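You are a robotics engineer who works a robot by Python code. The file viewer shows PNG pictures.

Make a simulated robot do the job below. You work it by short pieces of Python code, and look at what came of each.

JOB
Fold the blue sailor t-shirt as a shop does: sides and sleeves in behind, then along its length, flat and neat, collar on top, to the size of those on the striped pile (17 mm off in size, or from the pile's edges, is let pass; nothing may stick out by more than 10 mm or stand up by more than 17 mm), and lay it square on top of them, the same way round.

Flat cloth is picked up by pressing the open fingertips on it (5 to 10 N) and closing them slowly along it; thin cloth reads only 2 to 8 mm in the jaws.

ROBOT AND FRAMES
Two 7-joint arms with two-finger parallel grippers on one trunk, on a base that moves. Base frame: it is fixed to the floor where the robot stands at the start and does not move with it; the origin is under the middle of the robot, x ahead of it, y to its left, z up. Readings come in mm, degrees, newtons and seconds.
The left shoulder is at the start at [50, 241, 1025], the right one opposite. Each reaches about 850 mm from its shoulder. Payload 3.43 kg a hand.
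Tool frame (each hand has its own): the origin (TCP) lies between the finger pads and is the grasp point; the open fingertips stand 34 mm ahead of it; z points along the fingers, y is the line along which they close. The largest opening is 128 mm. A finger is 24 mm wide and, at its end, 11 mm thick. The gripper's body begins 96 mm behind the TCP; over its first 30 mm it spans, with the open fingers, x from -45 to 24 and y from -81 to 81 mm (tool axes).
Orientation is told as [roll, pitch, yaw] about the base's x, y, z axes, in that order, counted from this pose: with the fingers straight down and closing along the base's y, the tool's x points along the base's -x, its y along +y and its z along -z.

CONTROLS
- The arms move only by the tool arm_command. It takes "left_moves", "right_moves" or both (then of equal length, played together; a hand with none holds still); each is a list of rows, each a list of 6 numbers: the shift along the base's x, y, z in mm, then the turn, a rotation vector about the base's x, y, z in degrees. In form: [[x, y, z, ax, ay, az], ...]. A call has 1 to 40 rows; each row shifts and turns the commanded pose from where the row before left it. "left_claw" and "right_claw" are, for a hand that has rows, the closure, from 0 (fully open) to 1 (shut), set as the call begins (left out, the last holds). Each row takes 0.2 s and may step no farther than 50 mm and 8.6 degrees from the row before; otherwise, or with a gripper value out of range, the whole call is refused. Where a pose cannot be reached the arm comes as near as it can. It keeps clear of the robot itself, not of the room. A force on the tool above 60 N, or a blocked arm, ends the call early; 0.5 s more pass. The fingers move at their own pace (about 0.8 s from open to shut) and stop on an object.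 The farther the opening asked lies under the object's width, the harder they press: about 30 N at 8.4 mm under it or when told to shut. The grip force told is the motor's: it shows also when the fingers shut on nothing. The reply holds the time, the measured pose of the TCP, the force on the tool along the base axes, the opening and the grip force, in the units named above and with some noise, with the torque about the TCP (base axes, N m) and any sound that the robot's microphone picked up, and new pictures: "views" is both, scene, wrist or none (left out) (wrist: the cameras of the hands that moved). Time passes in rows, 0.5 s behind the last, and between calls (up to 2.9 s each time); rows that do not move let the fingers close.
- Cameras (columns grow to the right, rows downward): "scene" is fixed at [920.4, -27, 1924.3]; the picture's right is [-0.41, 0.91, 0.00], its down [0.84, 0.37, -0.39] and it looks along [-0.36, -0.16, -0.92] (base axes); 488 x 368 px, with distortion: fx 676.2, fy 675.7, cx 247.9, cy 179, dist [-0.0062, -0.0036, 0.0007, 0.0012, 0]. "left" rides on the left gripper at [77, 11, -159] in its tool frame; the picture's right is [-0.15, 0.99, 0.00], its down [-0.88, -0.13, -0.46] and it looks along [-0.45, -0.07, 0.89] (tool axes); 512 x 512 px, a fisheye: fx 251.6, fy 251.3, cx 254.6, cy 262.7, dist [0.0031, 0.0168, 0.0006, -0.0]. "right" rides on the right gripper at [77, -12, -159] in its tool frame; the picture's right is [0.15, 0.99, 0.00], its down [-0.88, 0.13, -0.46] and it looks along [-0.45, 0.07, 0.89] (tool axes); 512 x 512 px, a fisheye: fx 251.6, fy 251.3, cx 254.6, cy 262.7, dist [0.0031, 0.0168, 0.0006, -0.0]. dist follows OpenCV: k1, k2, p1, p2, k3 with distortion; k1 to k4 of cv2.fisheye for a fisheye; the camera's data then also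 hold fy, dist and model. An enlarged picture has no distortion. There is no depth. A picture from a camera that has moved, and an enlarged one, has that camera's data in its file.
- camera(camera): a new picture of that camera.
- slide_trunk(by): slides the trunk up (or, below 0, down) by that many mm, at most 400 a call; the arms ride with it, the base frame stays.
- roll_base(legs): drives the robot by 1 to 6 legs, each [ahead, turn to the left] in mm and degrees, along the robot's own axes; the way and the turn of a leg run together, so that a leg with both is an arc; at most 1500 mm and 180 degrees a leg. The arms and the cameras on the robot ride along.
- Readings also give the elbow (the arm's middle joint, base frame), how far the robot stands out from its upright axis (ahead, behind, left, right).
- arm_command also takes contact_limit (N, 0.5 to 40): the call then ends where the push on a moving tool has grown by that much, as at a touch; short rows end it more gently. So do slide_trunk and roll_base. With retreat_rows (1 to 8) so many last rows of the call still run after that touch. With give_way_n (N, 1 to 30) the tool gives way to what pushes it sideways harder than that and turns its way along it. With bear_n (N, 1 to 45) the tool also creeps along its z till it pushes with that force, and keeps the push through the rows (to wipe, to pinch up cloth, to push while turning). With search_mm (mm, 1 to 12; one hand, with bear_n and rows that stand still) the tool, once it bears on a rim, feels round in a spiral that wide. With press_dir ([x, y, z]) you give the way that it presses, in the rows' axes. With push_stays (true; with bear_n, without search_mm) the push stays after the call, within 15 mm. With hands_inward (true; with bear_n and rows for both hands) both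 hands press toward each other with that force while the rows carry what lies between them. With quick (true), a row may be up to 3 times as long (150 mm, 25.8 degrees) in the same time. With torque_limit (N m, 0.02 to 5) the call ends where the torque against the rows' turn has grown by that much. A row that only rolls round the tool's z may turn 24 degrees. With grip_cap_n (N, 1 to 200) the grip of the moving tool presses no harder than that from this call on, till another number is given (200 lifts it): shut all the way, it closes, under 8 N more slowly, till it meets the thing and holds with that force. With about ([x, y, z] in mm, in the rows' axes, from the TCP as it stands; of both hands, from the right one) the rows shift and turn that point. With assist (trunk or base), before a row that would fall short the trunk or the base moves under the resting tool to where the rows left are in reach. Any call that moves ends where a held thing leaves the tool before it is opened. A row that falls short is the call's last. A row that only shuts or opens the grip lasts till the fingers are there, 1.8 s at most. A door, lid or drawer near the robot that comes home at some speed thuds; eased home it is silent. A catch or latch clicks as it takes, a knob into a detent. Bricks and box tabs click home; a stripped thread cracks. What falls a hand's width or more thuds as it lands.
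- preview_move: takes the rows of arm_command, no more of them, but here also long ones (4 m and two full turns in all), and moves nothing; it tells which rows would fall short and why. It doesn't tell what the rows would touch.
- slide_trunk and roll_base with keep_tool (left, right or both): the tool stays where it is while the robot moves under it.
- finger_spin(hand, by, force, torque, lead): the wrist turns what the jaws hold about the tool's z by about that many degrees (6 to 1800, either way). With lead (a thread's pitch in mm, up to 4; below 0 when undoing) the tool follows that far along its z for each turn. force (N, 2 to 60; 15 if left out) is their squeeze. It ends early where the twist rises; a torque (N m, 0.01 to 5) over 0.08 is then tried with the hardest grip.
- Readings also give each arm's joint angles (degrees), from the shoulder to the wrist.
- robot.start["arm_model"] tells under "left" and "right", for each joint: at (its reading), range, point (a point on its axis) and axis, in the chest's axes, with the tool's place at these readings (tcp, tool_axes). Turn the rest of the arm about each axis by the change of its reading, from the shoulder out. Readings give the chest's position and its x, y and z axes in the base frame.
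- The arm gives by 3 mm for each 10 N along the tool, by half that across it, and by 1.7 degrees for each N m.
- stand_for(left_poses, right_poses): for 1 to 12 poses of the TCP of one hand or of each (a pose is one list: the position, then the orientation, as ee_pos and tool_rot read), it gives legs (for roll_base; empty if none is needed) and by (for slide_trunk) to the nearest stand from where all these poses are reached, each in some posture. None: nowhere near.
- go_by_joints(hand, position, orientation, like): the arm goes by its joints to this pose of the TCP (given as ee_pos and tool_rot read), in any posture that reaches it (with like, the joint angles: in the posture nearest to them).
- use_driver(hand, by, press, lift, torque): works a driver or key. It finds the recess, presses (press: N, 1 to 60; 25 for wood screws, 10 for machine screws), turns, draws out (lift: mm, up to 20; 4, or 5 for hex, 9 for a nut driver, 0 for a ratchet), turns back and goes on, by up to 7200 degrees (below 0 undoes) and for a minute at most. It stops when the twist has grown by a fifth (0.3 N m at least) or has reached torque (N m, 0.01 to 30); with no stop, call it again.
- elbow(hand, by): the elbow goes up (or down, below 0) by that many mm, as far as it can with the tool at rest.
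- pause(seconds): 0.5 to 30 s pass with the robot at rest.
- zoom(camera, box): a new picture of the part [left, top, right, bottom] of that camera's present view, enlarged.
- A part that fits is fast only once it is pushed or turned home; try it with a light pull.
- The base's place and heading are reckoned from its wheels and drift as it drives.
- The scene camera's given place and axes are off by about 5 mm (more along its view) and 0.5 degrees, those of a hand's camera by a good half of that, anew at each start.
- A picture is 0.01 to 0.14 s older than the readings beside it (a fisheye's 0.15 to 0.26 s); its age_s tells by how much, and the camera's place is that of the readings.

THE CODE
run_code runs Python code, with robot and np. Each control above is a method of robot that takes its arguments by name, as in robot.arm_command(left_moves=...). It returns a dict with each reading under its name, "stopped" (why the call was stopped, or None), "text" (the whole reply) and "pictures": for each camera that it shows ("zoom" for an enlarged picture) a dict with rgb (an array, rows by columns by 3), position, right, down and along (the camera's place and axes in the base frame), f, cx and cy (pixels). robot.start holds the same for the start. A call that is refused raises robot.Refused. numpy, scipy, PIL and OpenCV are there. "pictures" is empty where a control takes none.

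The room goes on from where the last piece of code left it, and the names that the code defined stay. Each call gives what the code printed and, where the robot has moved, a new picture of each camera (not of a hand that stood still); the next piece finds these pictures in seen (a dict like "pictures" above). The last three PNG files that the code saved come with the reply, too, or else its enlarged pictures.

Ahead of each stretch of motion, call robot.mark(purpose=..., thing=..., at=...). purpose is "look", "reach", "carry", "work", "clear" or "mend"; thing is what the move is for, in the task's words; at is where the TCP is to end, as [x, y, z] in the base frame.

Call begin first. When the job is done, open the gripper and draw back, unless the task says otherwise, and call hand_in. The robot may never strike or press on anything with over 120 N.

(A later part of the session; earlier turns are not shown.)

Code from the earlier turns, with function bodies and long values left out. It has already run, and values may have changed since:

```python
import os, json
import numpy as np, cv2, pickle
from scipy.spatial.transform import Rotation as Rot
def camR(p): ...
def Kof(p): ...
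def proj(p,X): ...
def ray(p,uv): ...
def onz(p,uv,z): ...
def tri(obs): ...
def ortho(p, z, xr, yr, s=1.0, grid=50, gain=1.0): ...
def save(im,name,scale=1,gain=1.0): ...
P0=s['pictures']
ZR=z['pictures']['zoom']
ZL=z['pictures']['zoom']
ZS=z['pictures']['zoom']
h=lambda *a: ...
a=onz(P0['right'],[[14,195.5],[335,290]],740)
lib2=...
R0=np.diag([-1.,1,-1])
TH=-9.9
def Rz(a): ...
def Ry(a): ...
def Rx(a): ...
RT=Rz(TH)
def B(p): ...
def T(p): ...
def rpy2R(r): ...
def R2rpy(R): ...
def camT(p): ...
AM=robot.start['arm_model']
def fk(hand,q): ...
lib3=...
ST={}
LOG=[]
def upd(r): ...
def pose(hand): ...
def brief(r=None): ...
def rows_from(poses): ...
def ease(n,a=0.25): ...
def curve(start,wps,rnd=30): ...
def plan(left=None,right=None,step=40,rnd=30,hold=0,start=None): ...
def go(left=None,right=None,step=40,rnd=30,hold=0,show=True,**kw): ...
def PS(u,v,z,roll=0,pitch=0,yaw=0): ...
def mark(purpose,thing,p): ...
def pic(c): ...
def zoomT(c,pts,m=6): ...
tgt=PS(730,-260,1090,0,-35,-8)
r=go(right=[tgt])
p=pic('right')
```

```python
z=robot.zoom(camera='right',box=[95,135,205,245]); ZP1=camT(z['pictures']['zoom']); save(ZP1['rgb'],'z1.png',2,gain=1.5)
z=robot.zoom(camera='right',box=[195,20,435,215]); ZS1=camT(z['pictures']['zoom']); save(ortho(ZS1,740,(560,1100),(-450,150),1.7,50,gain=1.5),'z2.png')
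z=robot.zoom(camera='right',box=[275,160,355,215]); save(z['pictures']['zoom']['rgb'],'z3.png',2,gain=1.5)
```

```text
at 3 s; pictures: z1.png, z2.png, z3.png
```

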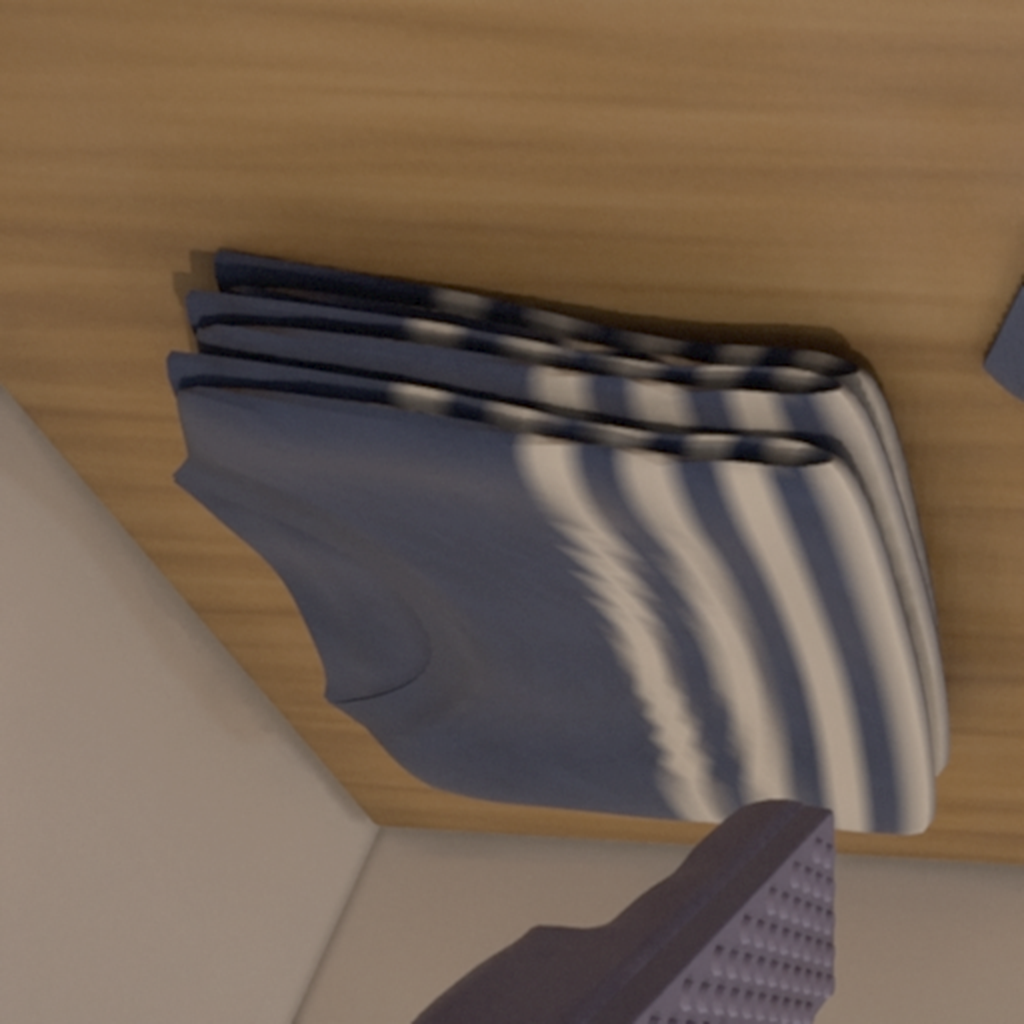

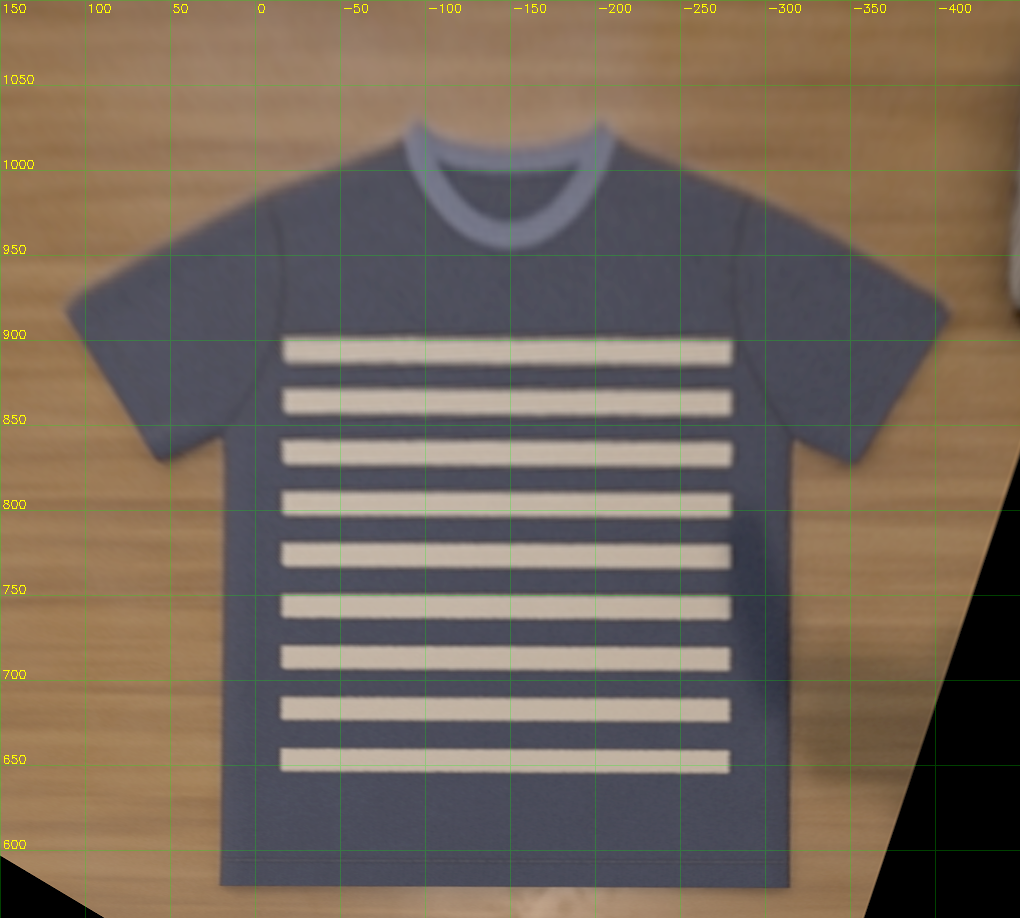

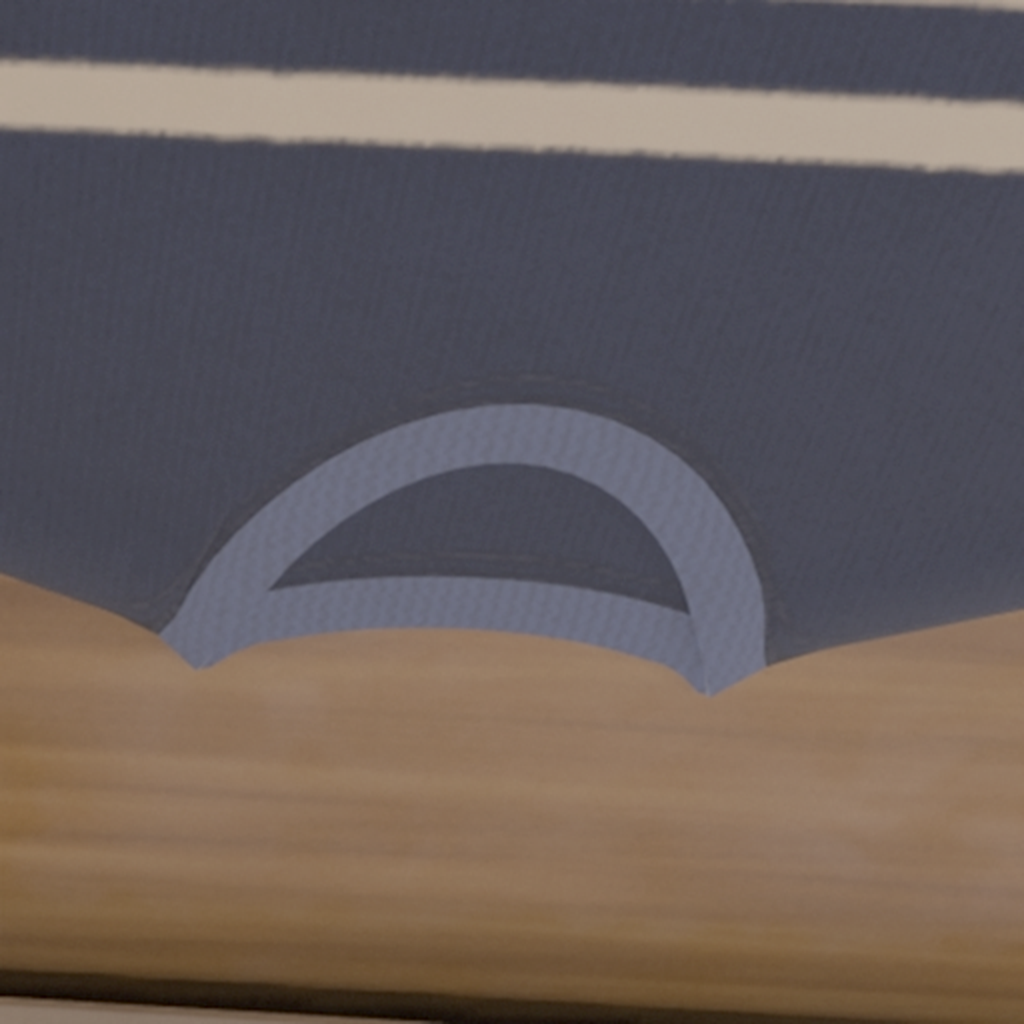

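```python
z=robot.zoom(camera='left',box=[30,330,90,395]); ZP0=camT(z['pictures']['zoom']); save(ZP0['rgb'],'z1.png',2,gain=1.5)
print(ZP0['rgb'].shape, ZP0['f'],ZP0['cx'],ZP0['cy'])
z=robot.zoom(camera='left',box=[20,310,110,400]); ZP0b=camT(z['pictures']['zoom'])
for n,a,b in [('collar near',(175,478),(175,245)),('collar far',(325,697),(214,303)),('hem3',(168,355),(181,214)),('hem2',(187,295),(201,193)),('hem1',(217,252),(222,176)),('stripe1 top',(518,437),(281,236)),('sh',(178,392),(179,226))]:
    X,e=tri([(ZP1,np.array(a)/2),(ZP0b,b)]); print(n,X.round(1),e)
import shutil; print(shutil.which('gcc'),shutil.which('cc'),shutil.which('clang'),os.cpu_count())
try:
    import numba; print('numba')
except Exception as e: print(e)
```

```text
(512, 512, 3) 852.1 1179.8 -229.0
collar near [ 915.7 -637.8  806.3] [1.9, 1.9]
collar far [1010.  -646.8  806. ] [2.0, 2.0]
hem3 [ 875.9 -615.5  802.1] [1.4, 1.4]
hem2 [ 872.5 -616.7  781.4] [1.5, 1.5]
hem1 [ 873.5 -617.7  760.6] [1.3, 1.3]
stripe1 top [ 891.4 -520.2  811. ] [1.8, 1.8]
sh [ 882.2 -613.   809.7] [1.9, 1.9]
None None None 2
No module named 'numba'
at 3 s; pictures: z1.png
```

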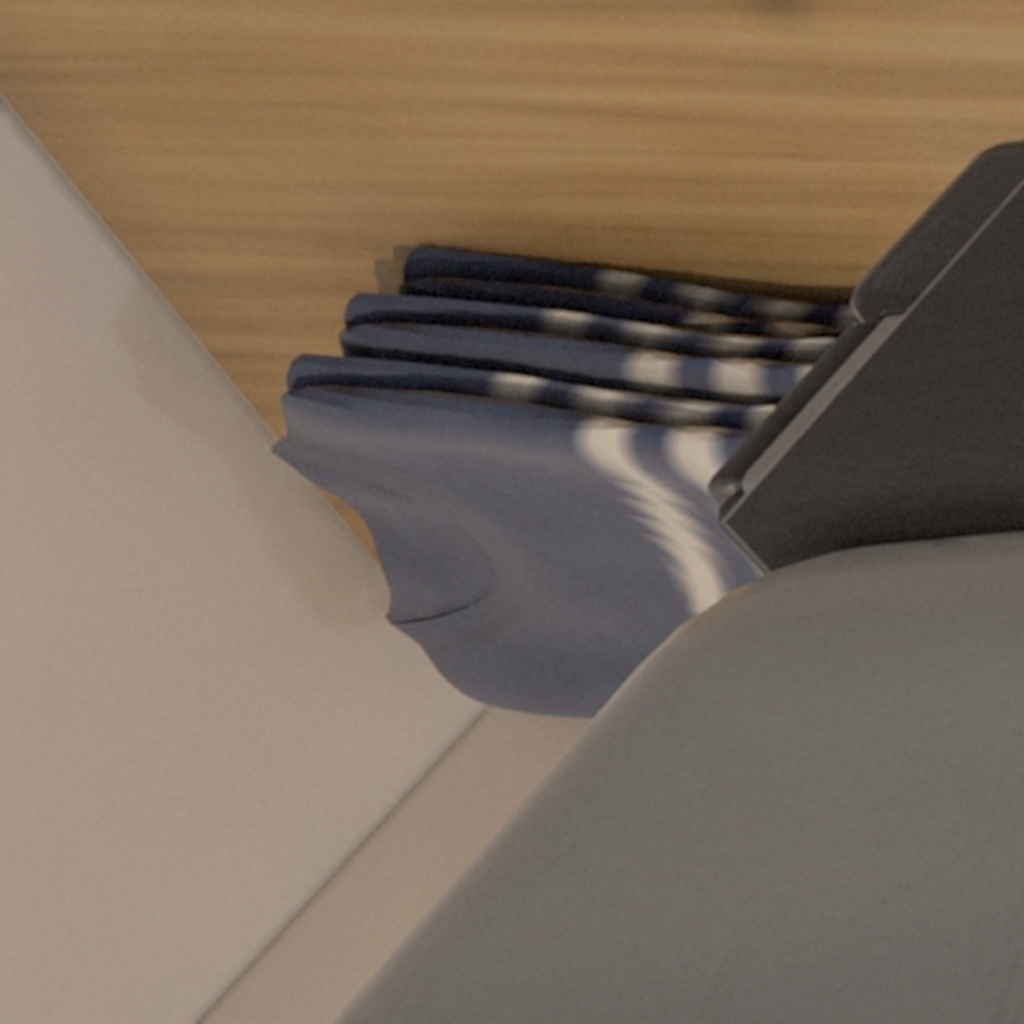

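```python
save(ortho(ZP1,808,(830,1120),(-700,-370),3,20,gain=1.6),'o1.png')
z=robot.zoom(camera='left',box=[150,0,330,110]); ZL=camT(z['pictures']['zoom'])
z=robot.zoom(camera='right',box=[235,205,450,275]); save(z['pictures']['zoom']['rgb'],'z2.png',2,gain=1.3)
print(T(onz(ZR,np.array([[280,375],[345,403],[268,330]])/2,550))@RT.T, T(onz(ZR,np.array([[280,375],[345,403],[268,330]])/2,650))@RT.T)
print(tri([(ZR,np.array([150,493])/2),(ZS,np.array([455,205])/2)]))
print(tri([(ZR,np.array([280,375])/2),(ZS,np.array([537,85])/2)]))
print(tri([(ZR,np.array([277,520])/2),(camT(z['pictures']['zoom']) and ZS,np.array([565,243])/2)]))
```

```text
[[ -67.09022501 -104.55164514  550.        ]
 [ -60.38277472  -45.18306336  550.        ]
 [ -87.96629807 -123.68865387  550.        ]] [[ -11.5964433  -136.5855232   650.        ]
 [  -6.02315776  -87.25559238  650.        ]
 [ -28.94257503 -152.48664949  650.        ]]
(array([   3.18624637, -183.48141537,  526.26609002]), [1.2, 1.2])
(array([   9.3898921 , -149.01830681,  694.10863862]), [3.3, 3.3])
(array([ 40.65351022, -93.64657464, 598.52567831]), [6.3, 6.3])
at 3 s; pictures: o1.png, z2.png
```

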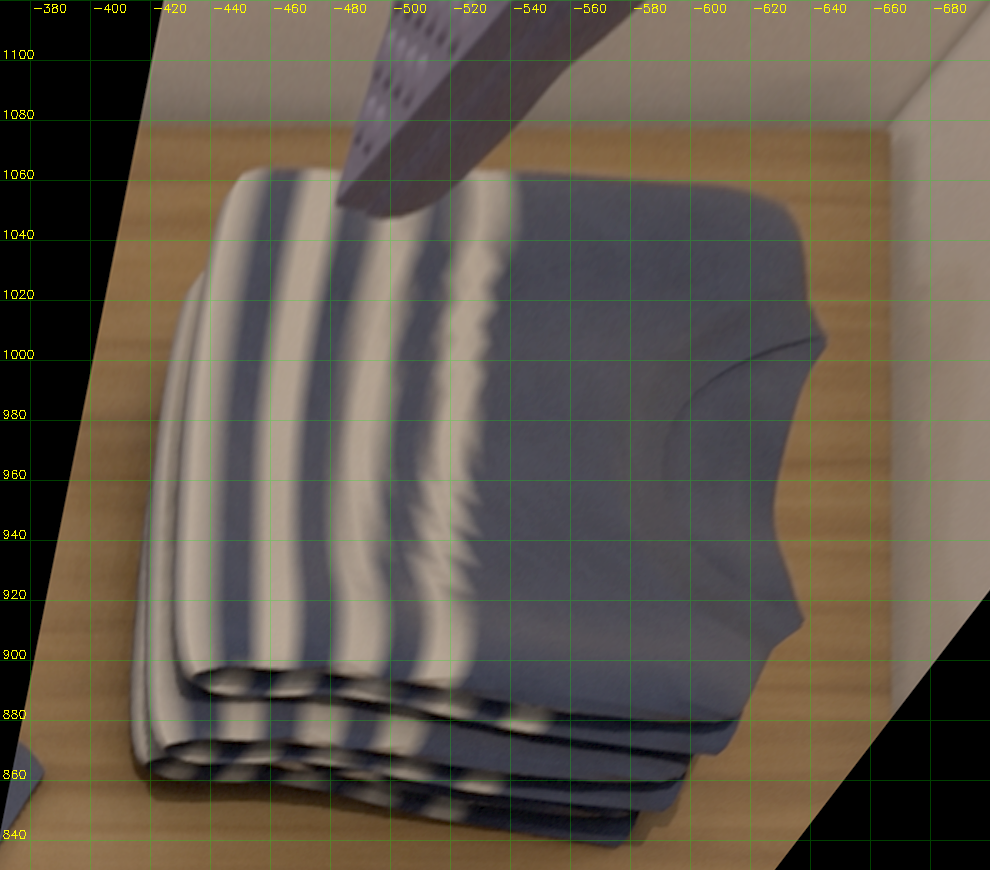

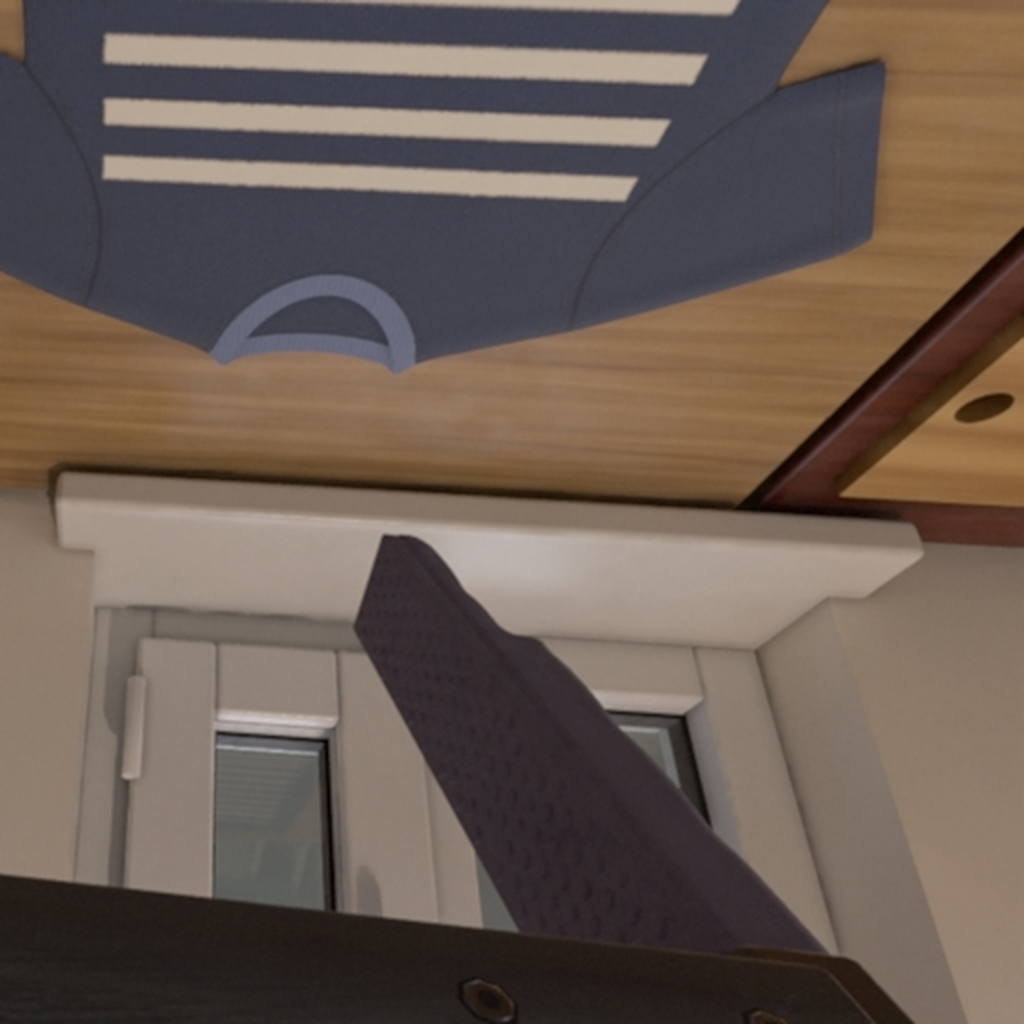

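```python
lib4 = r'''
def TIP(u,v,z,yaw=0,lean=0,twist=0,az=0):
    """pose from the fingertips' middle. az turns everything; lean about the ridge (u), twist about v"""
    R=Rz(az)@Rx(lean)@Ry(twist)@Rz(yaw)@R0
    return (np.array([u,v,z],float)-34*R[:,2],R)
def tip(hand):
    p,R=pose(hand); return p+34*R[:,2]
def stand_now():
    x,y,h=ST['robot x, y, heading']; p=T([x,y,0]); return (p[0],p[1],h-TH,ST['chest position'][2])
def as_if(ps,stand):
    u,v,h,cz=stand; u1,v1,h1,cz1=stand_now(); Q=Rz(h1-h)
    return (Q@(ps[0]-np.array([u,v,cz]))+np.array([u1,v1,cz1]),Q@ps[1])
def prev(L,Rr,stand=None):
    kw={}
    for h,W in(('left',L),('right',Rr)):
        if W is not None: kw[h+'_moves']=rows_from([pose(h)]+[as_if(w,stand) if stand else w for w in W])
    return robot.preview_move(**kw)['text']
'''
open('lib4.py','w').write(lib4); exec(lib4)
print(stand_now())
def fold1(u,yaw,lean=30):
    return [TIP(u,-241,800,yaw),TIP(u,-241,741,yaw),TIP(u,-215,830,yaw,10),TIP(u-10,-140,910,yaw,20),TIP(u-20,-250,870,yaw,lean),TIP(u-30,-335,746,yaw,lean),TIP(u-30,-365,800,yaw,lean)]
for st in [(370,-270,0,1025),(370,-270,0,1100),(390,-270,0,1100),(370,-270,10,1100)]:
  for yaw in (0,180):
    L=[TIP(700,-200,950,yaw/2)]+fold1(625,yaw); Rr=[TIP(940,-300,950,0)]+fold1(965,0)
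    print(st,yaw,prev(L,Rr,st))
```

```text
(np.float64(2.6783812908265627), np.float64(-1.9688254521288153), 9.9, 1024.0)
(370, -270, 0, 1025) 0 left hand would fall short: row 5, 6, 7, 8 (row 5: the arm would meet the robot's body; short by 10.0 mm and 1.0 degrees; no clear posture reaches the last pose from here; it does with the tool turned by [-21.0, 18.0, 11.0] degrees about the base axes; with assist the robot looks for a place from which the rows are in reach)
right hand would fall short: row 2, 5 (row 2: the arm would meet the robot's body; short by 5.0 mm and 0.0 degrees; another posture of the arm reaches the last pose; with assist the robot looks for a place from which the rows are in reach)
(370, -270, 0, 1025) 180 left hand would fall short: row 7, 8 (row 7: the arm would meet the robot's body; short by 122.0 mm and 0.0 degrees; no clear posture reaches the last pose from here; it does with the tool turned by [-30.0, 0.0, 0.0] degrees about the base axes; with assist the robot looks for a place from which the rows are in reach)
right hand would fall short: row 2, 5 (row 2: the arm would meet the robot's body; short by 6.0 mm and 0.0 degrees; another posture of the arm reaches the last pose; with assist the robot looks for a place from which the rows are in reach)
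(370, -270, 0, 1100) 0 left hand would fall short: row 5, 6, 7, 8 (row 5: the arm would meet the robot's body; short by 10.0 mm and 1.0 degrees; no clear posture reaches the last pose from here; it does with the tool turned by [-30.0, 0.0, 0.0] degrees about the base axes; with assist the robot looks for a place from which the rows are in reach)
right hand would fall short: row 3 (row 3: the arm would meet the robot's body; short by 51.0 mm and 0.0 degrees; another posture of the arm reaches the last pose; with assist the robot looks for a place from which the rows are in reach)
(370, -270, 0, 1100) 180 left hand would fall short: row 7, 8 (row 7: the arm would meet the robot's body; short by 111.0 mm and 0.0 degrees; no clear posture reaches the last pose from here; it does with the tool turned by [-30.0, 0.0, 0.0] degrees about the base axes; with assist the robot looks for a place from which the rows are in reach)
right hand would fall short: row 3 (row 3: the arm would meet the robot's body; short by 59.0 mm and 0.0 degrees; another posture of the arm reaches the last pose; with assist the robot looks for a place from which the rows are in reach)
(390, -270, 0, 1100) 0 left hand would fall short: row 2, 3, 4, 5, 6, 7, 8 (row 2: the arm would meet the robot's body; short by 26.0 mm and 0.0 degrees; no clear posture reaches the last pose from here; it does with the tool turned by [-30.0, 0.0, 0.0] degrees about the base axes; with assist the robot looks for a place from which the rows are in reach)
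(390, -270, 0, 1100) 180 left hand would fall short: row 7, 8 (row 7: the arm would meet the robot's body; short by 129.0 mm and 0.0 degrees; no clear posture reaches the last pose from here; it does with the tool turned by [-30.0, 0.0, 0.0] degrees about the base axes; with assist the robot looks for a place from which the rows are in reach)
(370, -270, 10, 1100) 0 left hand would fall short: row 6, 7, 8 (row 6: the arm would meet the robot's body; short by 96.0 mm and 8.0 degrees; no clear posture reaches the last pose from here; with assist the robot looks for a place from which the rows are in reach)
(370, -270, 10, 1100) 180 left hand would fall short: row 6, 7, 8 (row 6: the arm would meet the robot's body; short by 21.0 mm and 2.0 degrees; no clear posture reaches the last pose from here; with assist the robot looks for a place from which the rows are in reach)
at 3 s; pictures: scene
```

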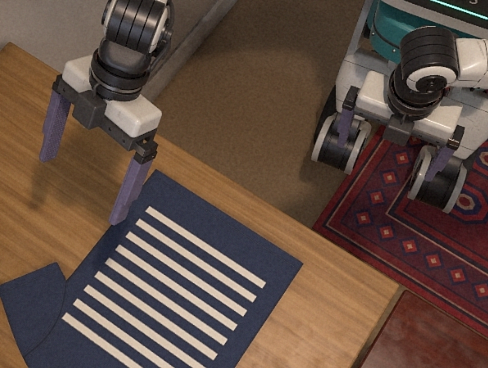

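```python
for q4 in (2,10,20,30,40,144):
    q=list(AM['left']['at']); q[3]=q4; p,R,pts,ax=fk('left',q); print(q4,np.linalg.norm(pts[5]-pts[1]).round(1),end='; ')
print()
import re
def short(t):
    out=[]
    for l in t.split('\n'):
        m=re.match(r'(\w+) hand would fall short: row ([\d, ]+)\(row \d+: ([^;]*); short by ([\d.]+) mm and ([\d.]+)',l)
        out.append(f"{m[1][0]}[{m[2].strip()}] {m[3][:32]} {m[4]}mm {m[5]}d" if m else l[:80])
    return ' | '.join(out)
def f1(u,yaw,lean,v=-241,sg=1,du=0,drag=20):
    return [TIP(u,v,800,yaw),TIP(u,v,741,yaw),TIP(u,v+sg*40,840,yaw,sg*lean*.3),TIP(u,v+sg*150,905,yaw,sg*lean*.6),TIP(u,v+sg*30,860,yaw,sg*lean),TIP(u,v-sg*drag,746,yaw,sg*lean),TIP(u,v-sg*(drag+20),800,yaw,sg*lean)]
for st in [(370,-148,0,1025),(370,-148,0,1120),(370,-200,0,1025),(370,-200,0,1120),(350,-100,0,1060),(370,-250,15,1060)]:
  for lean in (0,15,30):
   for yaw in (180,):
    L=[TIP(700,-100,950,yaw/2)]+f1(625,yaw,lean); Rr=[TIP(900,-400,950,0)]+f1(955,0,lean)
    print(st,lean,yaw,short(prev(L,Rr,st)))
```

```text
2 610.6; 10 611.2; 20 607.7; 30 599.6; 40 586.9; 144 226.8; 
(370, -148, 0, 1025) 0 180 r[5] the arm is stretched 43.0mm 0.0d
(370, -148, 0, 1025) 15 180 l[6, 7, 8] the arm would meet the robot's b 7.0mm 0.0d
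(370, -148, 0, 1025) 30 180 l[6, 7, 8] the arm would meet the robot's b 59.0mm 5.0d
(370, -148, 0, 1120) 0 180 r[5] the arm would meet the robot's b 19.0mm 0.0d
(370, -148, 0, 1120) 15 180 l[7, 8] the arm would meet the robot's b 114.0mm 0.0d
(370, -148, 0, 1120) 30 180 l[6, 7, 8] the arm would meet the robot's b 56.0mm 5.0d
(370, -200, 0, 1025) 0 180 r[5, 6] the arm would meet the robot's b 93.0mm 0.0d
(370, -200, 0, 1025) 15 180 l[7] the arm would meet the robot's b 8.0mm 0.0d | r[5] the arm would meet the robot's b 60.0mm 3.0d
(370, -200, 0, 1025) 30 180 l[6, 7, 8] the arm would meet the robot's b 10.0mm 1.0d | r[5] the arm would meet the robot's b 12.0mm 1.0d
(370, -200, 0, 1120) 0 180 r[5, 6] the arm would meet the robot's b 77.0mm 0.0d
(370, -200, 0, 1120) 15 180 r[5] the arm would meet the robot's b 33.0mm 1.0d
(370, -200, 0, 1120) 30 180 l[7, 8] the arm would meet the robot's b 114.0mm 0.0d
(350, -100, 0, 1060) 0 180 l[7, 8] the arm would meet the robot's b 31.0mm 0.0d | r[5] the arm is stretched 19.0mm 0.0d
(350, -100, 0, 1060) 15 180 l[6, 7, 8] the arm would meet the robot's b 25.0mm 1.0d
(350, -100, 0, 1060) 30 180 l[6, 7, 8] the arm would meet the robot's b 77.0mm 7.0d
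(370, -250, 15, 1060) 0 180 r[5] the arm would meet the robot's b 12.0mm 0.0d
(370, -250, 15, 1060) 15 180 l[7, 8] the arm would meet the robot's b 31.0mm 0.0d
(370, -250, 15, 1060) 30 180 l[6, 7, 8] the arm would meet the robot's b 22.0mm 2.0d
at 3 s; pictures: scene
```

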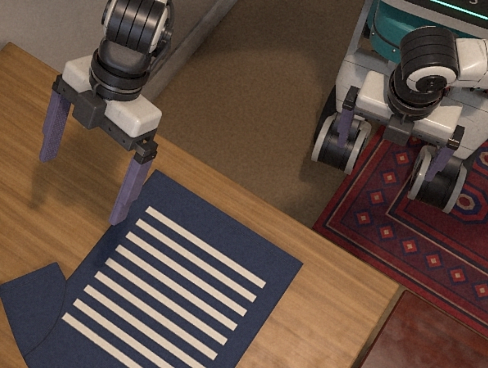

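```python
print('fold 1, left far, right near')
for st in [(370,-165,-30,1025),(370,-165,-30,1100),(370,-165,-35,1060),(350,-165,-35,1060)]:
  for lean in (25,):
   for yl,yr in ((0,0),(0,-180)):
    L=[TIP(850,-100,950,-20)]+f1(960,yl,lean,drag=15); Rr=[TIP(750,-400,950,yr/2-20)]+f1(625,yr,lean,drag=15)
    print(st,lean,yl,yr,short(prev(L,Rr,st)))
# pile
PC=np.array([979,-430.]); paz=-5
def onpile(w,c,z,yaw,al,be):
    p=PC+(Rz(paz)@np.array([w,-c,0]))[:2]
    return TIP(p[0],p[1],z,yaw,-al,-be,paz)
print('pile')
for st in [(380,-280,-15,1150),(400,-300,-15,1150),(420,-300,-15,1150),(420,-340,-10,1150)]:
  for yl,yr in ((180,0),(0,0),(180,-180)):
    L=[TIP(880,-100,1020,yl/2),onpile(78,0,1040,yl,30,15),onpile(78,195,1020,yl,50,20),onpile(78,90,960,yl,45,15),onpile(78,15,820,yl,35,10)]
    Rr=[TIP(800,-450,1020,yr/2),onpile(-78,0,1040,yr,15,20),onpile(-78,195,1020,yr,25,20),onpile(-78,90,960,yr,20,15),onpile(-78,15,820,yr,20,10)]
    print(st,yl,yr,short(prev(L,Rr,st)))
```

```text
fold 1, left far, right near
(370, -165, -30, 1025) 25 0 0 r[5] the arm would meet the robot's b 60.0mm 4.0d
(370, -165, -30, 1025) 25 0 -180 every row is in reach
(370, -165, -30, 1100) 25 0 0 r[5] the arm would meet the robot's b 60.0mm 4.0d
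(370, -165, -30, 1100) 25 0 -180 every row is in reach
(370, -165, -35, 1060) 25 0 0 r[5] the arm would meet the robot's b 73.0mm 4.0d
(370, -165, -35, 1060) 25 0 -180 r[5] the arm would meet the robot's b 10.0mm 1.0d
(350, -165, -35, 1060) 25 0 0 r[5] the arm would meet the robot's b 31.0mm 2.0d
(350, -165, -35, 1060) 25 0 -180 r[5] the arm would meet the robot's b 19.0mm 1.0d
pile
(380, -280, -15, 1150) 180 0 every row is in reach
(380, -280, -15, 1150) 0 0 every row is in reach
(380, -280, -15, 1150) 180 -180 every row is in reach
(400, -300, -15, 1150) 180 0 every row is in reach
(400, -300, -15, 1150) 0 0 every row is in reach
(400, -300, -15, 1150) 180 -180 every row is in reach
(420, -300, -15, 1150) 180 0 every row is in reach
(420, -300, -15, 1150) 0 0 every row is in reach
(420, -300, -15, 1150) 180 -180 every row is in reach
(420, -340, -10, 1150) 180 0 every row is in reach
(420, -340, -10, 1150) 0 0 every row is in reach
(420, -340, -10, 1150) 180 -180 every row is in reach
at 3 s; pictures: scene
```

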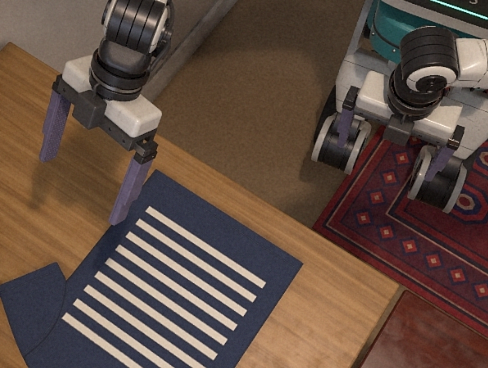

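```python
st=(380,-280,-15,1150)
for gap in (0,60,100,130,156):
    for yl,yr in ((0,0),(180,0),(180,-180)):
        print(gap,yl,yr,short(prev([TIP(880,-100,1020,yl/2),TIP(900,-300,950,yl)],[TIP(700,-500,1020,yr/2),TIP(900-gap,-300,950,yr)],st)))
for st in [(380,-280,-15,1150),(420,-300,-15,1150),(420,-300,-20,1200),(420,-340,-12,1150)]:
  for (aL,bL0,bL1,aR,bR) in ((45,15,10,45,10),(45,10,0,45,0),(40,10,5,30,5)):
    yl,yr=180,0
    L=[TIP(880,-100,1020,yl/2),onpile(78,0,1040,yl,30,15),onpile(78,195,1020,yl,50,bL0),onpile(78,90,960,yl,aL,(bL0+bL1)/2),onpile(78,15,820,yl,aL,bL1)]
    Rr=[TIP(800,-450,1020,yr/2),onpile(-78,0,1040,yr,15,15),onpile(-78,195,1020,yr,aR,bR),onpile(-78,90,960,yr,aR,bR),onpile(-78,15,820,yr,aR,bR)]
    print(st,(aL,bL0,bL1,aR,bR),short(prev(L,Rr,st)))
```

```text
0 0 0 l[2] the arm would meet the other arm 25.0mm 0.0d | r[2] the arm would meet the other arm 38.0mm 0.0d
0 180 0 l[2] the arm would meet the other arm 33.0mm 14.0d | r[2] the arm would meet the other arm 50.0mm 0.0d
0 180 -180 l[2] the arm would meet the other arm 33.0mm 14.0d | r[2] the arm would meet the other arm 51.0mm 16.0d
60 0 0 l[2] the arm would meet the other arm 13.0mm 0.0d | r[2] the arm would meet the other arm 26.0mm 0.0d
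60 180 0 l[2] the arm would meet the other arm 10.0mm 4.0d | r[2] the arm would meet the other arm 16.0mm 0.0d
60 180 -180 l[2] the arm would meet the other arm 43.0mm 18.0d | r[2] the arm would meet the robot's b 28.0mm 10.0d
100 0 0 l[2] the arm would meet the other arm 19.0mm 0.0d | r[2] the arm would meet the other arm 12.0mm 0.0d
100 180 0 every row is in reach
100 180 -180 l[2] the arm would meet the other arm 30.0mm 12.0d | r[2] the arm would meet the other arm 28.0mm 10.0d
130 0 0 every row is in reach
130 180 0 every row is in reach
130 180 -180 every row is in reach
156 0 0 every row is in reach
156 180 0 every row is in reach
156 180 -180 every row is in reach
(380, -280, -15, 1150) (45, 15, 10, 45, 10) l[3] the arm is stretched 25.0mm 2.0d | r[5] the arm would meet the robot's b 58.0mm 0.0d
(380, -280, -15, 1150) (45, 10, 0, 45, 0) l[3, 4, 5] the arm is stretched 68.0mm 7.0d | r[4, 5] the arm would meet the other arm 74.0mm 0.0d
(380, -280, -15, 1150) (40, 10, 5, 30, 5) l[3, 4] the arm is stretched 68.0mm 7.0d
(420, -300, -15, 1150) (45, 15, 10, 45, 10) r[5] the arm would meet the robot's b 60.0mm 0.0d
(420, -300, -15, 1150) (45, 10, 0, 45, 0) r[5] the arm would meet the robot's b 108.0mm 0.0d
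(420, -300, -15, 1150) (40, 10, 5, 30, 5) every row is in reach
(420, -300, -20, 1200) (45, 15, 10, 45, 10) r[5] the arm would meet the robot's b 118.0mm 0.0d
(420, -300, -20, 1200) (45, 10, 0, 45, 0) r[4, 5] the arm would meet the robot's b 19.0mm 0.0d
(420, -300, -20, 1200) (40, 10, 5, 30, 5) r[5] the arm would meet the robot's b 38.0mm 0.0d
(420, -340, -12, 1150) (45, 15, 10, 45, 10) r[5] the arm would meet the robot's b 88.0mm 0.0d
(420, -340, -12, 1150) (45, 10, 0, 45, 0) r[5] the arm would meet the robot's b 139.0mm 0.0d
(420, -340, -12, 1150) (40, 10, 5, 30, 5) every row is in reach
at 3 s; pictures: scene
```

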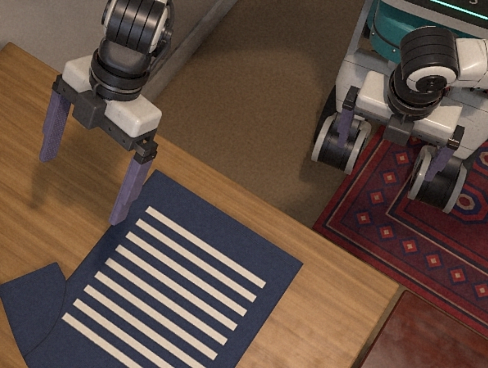

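```python
lib5 = r'''
def run_legs(st,legs):
    u,v,h=st[:3]; out=[(u,v,h)]
    for a,t in legs:
        for k in range(20):
            hm=np.radians(h+t/40); u+=a/20*np.cos(hm); v+=a/20*np.sin(hm); h+=t/20; out.append((u,v,h))
    return np.array(out)
'''
open('lib5.py','w').write(lib5); exec(lib5)
from scipy.optimize import fsolve
A=(368,-165,-30,1100)
s0=stand_now()
sol=fsolve(lambda x: run_legs(s0,[[70,x[0]],[x[1],x[2]]])[-1]-np.array(A[:3]),[-33,330,-7]); legs=[[70,float(sol[0])],[float(sol[1]),float(sol[2])]]; print(legs)
Lr=as_if(TIP(940,-235,930,0),A); Rr=as_if(PS(850,-500,1010,0,-10,-30),A)
print(Lr[0],Rr[0]); print(robot.preview_move(**plan([Lr],[Rr]))['text'])
mark('reach','blue sailor t-shirt',TIP(940,-235,930,0)[0])
go([Lr],[Rr])
r=upd(robot.slide_trunk(by=1100-ST['chest position'][2])); brief(r)
```

```text
[[70, -34.74056252261777], [334.67104005607376, -5.159437477382222]]
[486.39832234 311.23880318 888.        ] [587.33761104  50.20957111 934.        ]
every row is in reach
l uvz [485.9 311.3 887.3] rpy [-0.1 -0.2 39.7] F [-1.   0.3  0.3] w 128.0 gf 0.0 elb [ 219.  450. 1127.] q [ 114.   36. -110.   80.  -70.   88. -109.]
r uvz [587.3  50.  933.7] rpy [ -0.2 -10.1  10.1] F [ 0.9 -1.4 -1.2] w 128.0 gf 0.1 elb [ 368. -199. 1162.] q [ 118.    7. -113.   60.  -64.   82. -133.]
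base [ 2.7 -2. ] 9.9 chest z 1025.2 out [610.0, 280.0, 480.0, 330.0] t 5.8
l uvz [486.6 311.1 961.4] rpy [ 0.  -0.1 39.7] F [-2.3 -0.2  0.3] w 128.0 gf 0.0 elb [ 219.  448. 1205.] q [ 115.   35. -112.   80.  -69.   87. -109.]
r uvz [ 587.3   50.2 1007.6] rpy [ -0.1 -10.2  10.1] F [ 1.3  0.1 -1.1] w 128.0 gf 0.1 elb [ 366. -198. 1239.] q [ 118.    6. -114.   60.  -63.   81. -133.]
base [ 2.7 -2. ] 9.9 chest z 1099.8 out [610.0, 280.0, 480.0, 330.0] t 7.2
at 7 s; pictures: scene, right, left
```

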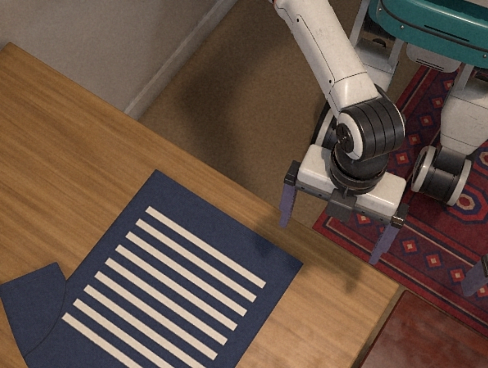

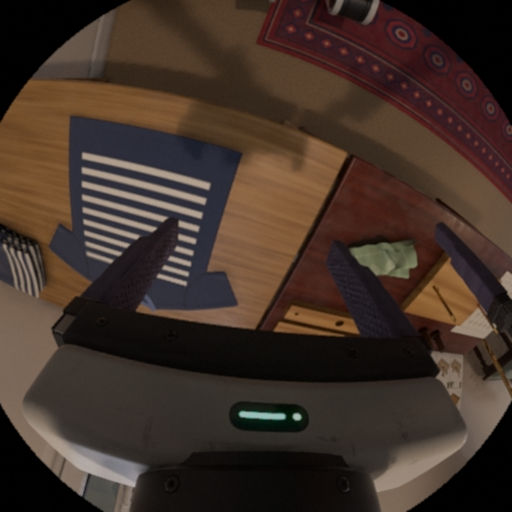

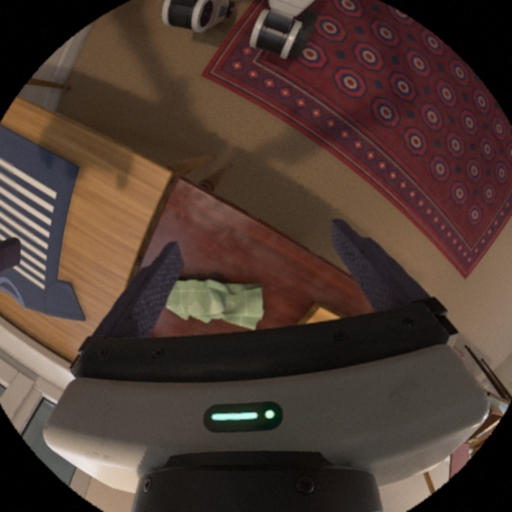

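```python
p=pic('right'); LK2=p
ZS2=zoomT('right',[[579,20,740],[579,-314,740],[916,112,740],[916,-408,740],[1028,-148,740]])
# table height: where the two views' stripe patterns coincide
def gray(im): return cv2.GaussianBlur(cv2.cvtColor(im,cv2.COLOR_RGB2GRAY).astype(np.float32),(0,0),1.5)
for zz in (730,735,740,745,750):
    a=ortho(ZS1,zz,(600,760),(-330,40),2,0); b=ortho(ZS2,zz,(600,760),(-330,40),2,0)
    ga,gb=gray(a),gray(b)
    res=cv2.matchTemplate(ga,gb[24:-24,40:-40],cv2.TM_CCOEFF_NORMED); _,m,_,loc=cv2.minMaxLoc(res); print(zz,m,(np.array(loc)-[40,24])/2)
save(ortho(ZS2,740,(540,1100),(-450,150),1.7,50,gain=1.5),'o1.png')
mark('reach','blue sailor t-shirt',TIP(940,-235,930,0)[0])
r=upd(robot.roll_base(legs=legs)); brief(r); print(r['text'][:300])
```

```text
730 0.9882949590682983 [-9.5  4. ]
735 0.9830355644226074 [-6.   2.5]
740 0.9756797552108765 [-3.   1.5]
745 0.9690713286399841 [0.5 0. ]
750 0.966482937335968 [ 4. -1.]
STOPPED: stopped in leg 2: the robot was blocked (the scanner: something stands in the base's way); the commanded pose is now the measured one
l uvz [ 910.4 -191.8  962.3] rpy [-0.  -0.2  1.8] F [-0.4  1.3  0.5] w 128.0 gf 0.1 elb [ 784.   81. 1205.] q [ 115.   35. -112.   80.  -69.   87. -109.]
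r uvz [ 829.7 -460.  1009. ] rpy [ -0.  -10.2 -27.8] F [-1.8 -0.9 -1.4] w 128.0 gf 0.0 elb [ 503. -520. 1239.] q [ 118.    7. -114.   60.  -63.   81. -133.]
base [ 334.  -139.4] -28.0 chest z 1099.8 out [610.0, 280.0, 480.0, 330.0] t 15.3
time: 15.3
left_ee_pos: [863.9, -345.5, 962.3]
left_tool_rot: [0.0, -0.2, -8.1]
left_contact_force: [-0.2, 1.4, 0.5]
left_moment: [-0.28, 0.03, 0.14]
left_gripper_width: 128.0
left_grasp_force: 0.1
left_joint angles: [115.0, 35.1, -111.5, 80.3, -69.2, 87.3, -109.4]
left_elbow: [786.0, -55.0, 1205.0]
at 15 s; pictures: scene, right, left, o1.png
```

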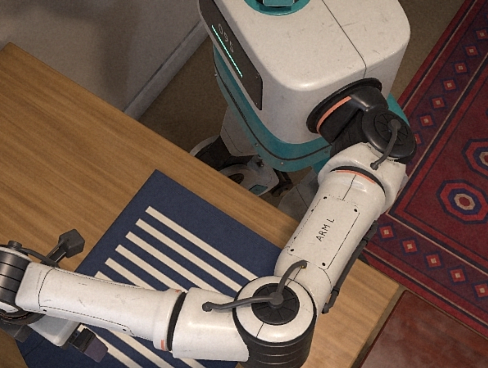

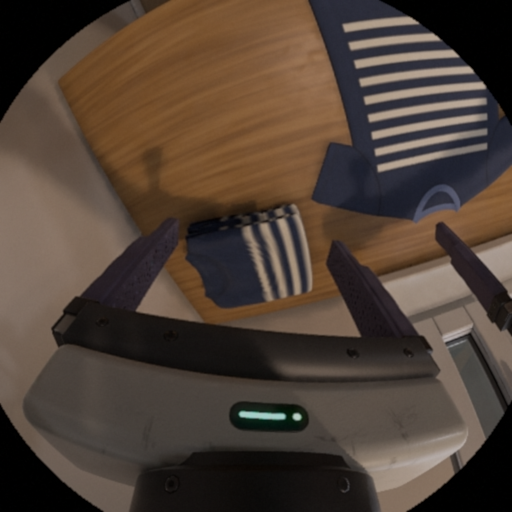

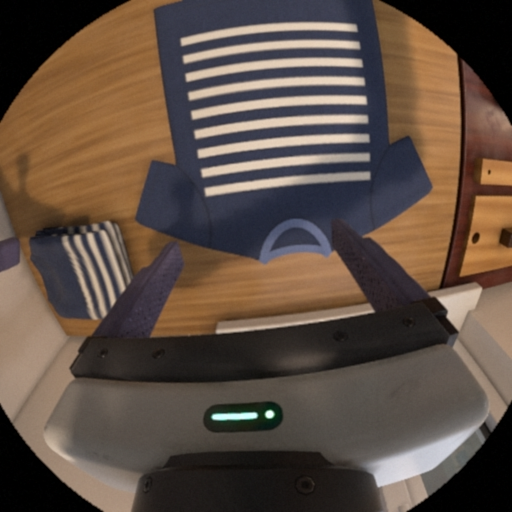

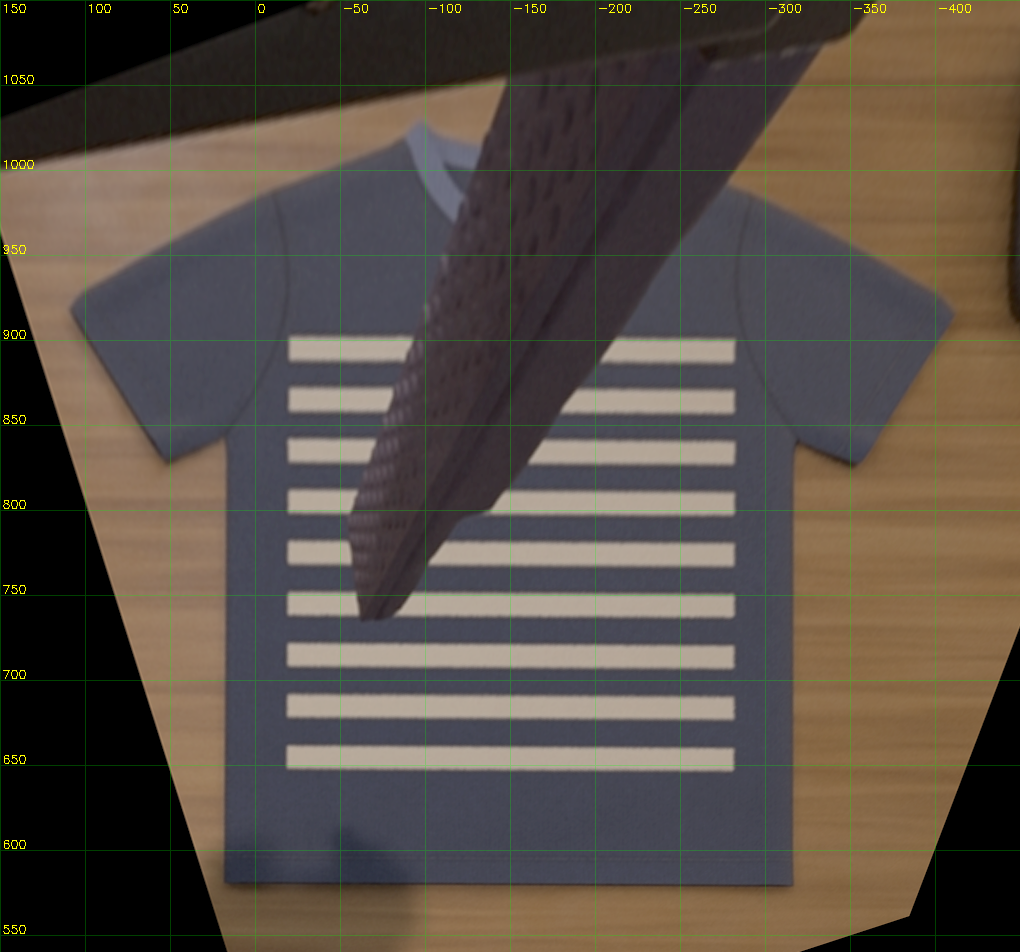

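```python
print(r['text'][-700:])
pile_box=[[860,-400,740],[860,-660,740],[1080,-400,815],[1080,-670,815],[860,-660,815],[1080,-400,740]]
ZP2=zoomT('right',pile_box); ZP3=zoomT('left',pile_box)
save(ZP2['rgb'],'z1.png',2,gain=1.6); save(ZP3['rgb'],'z2.png',2,gain=1.6)
z=robot.zoom(camera='scene',box=[150,40,370,260]); save(z['pictures']['zoom']['rgb'],'z3.png',2,gain=1.4)
```

```text
ght_ee_pos: [738.3, -595.8, 1009.0]
right_tool_rot: [0.0, -10.2, -37.7]
right_contact_force: [-1.9, -0.6, -1.4]
right_moment: [-0.04, -0.36, -0.15]
right_gripper_width: 128.0
right_grasp_force: 0.0
right_joint angles: [118.2, 6.6, -114.1, 59.7, -63.2, 81.3, -133.0]
right_elbow: [406.1, -599.0, 1239.0]
trunk travel left (down, up): [-271.0, 130.0]
robot x, y, heading: [305.1, -194.8, -37.9]
stands out: [610.0, 280.0, 480.0, 330.0]
chest position: [306.7, -194.4, 1099.8]
chest axes: [[0.7895, -0.6137, 0.0], [0.6137, 0.7895, 0.0], [0.0, 0.0, 1.0]]
stops so far: 1
stopped in leg 2: the robot was blocked (the scanner: something stands in the base's way); the commanded pose is now the measured one
at 15 s; pictures: z1.png, z2.png, z3.png
```

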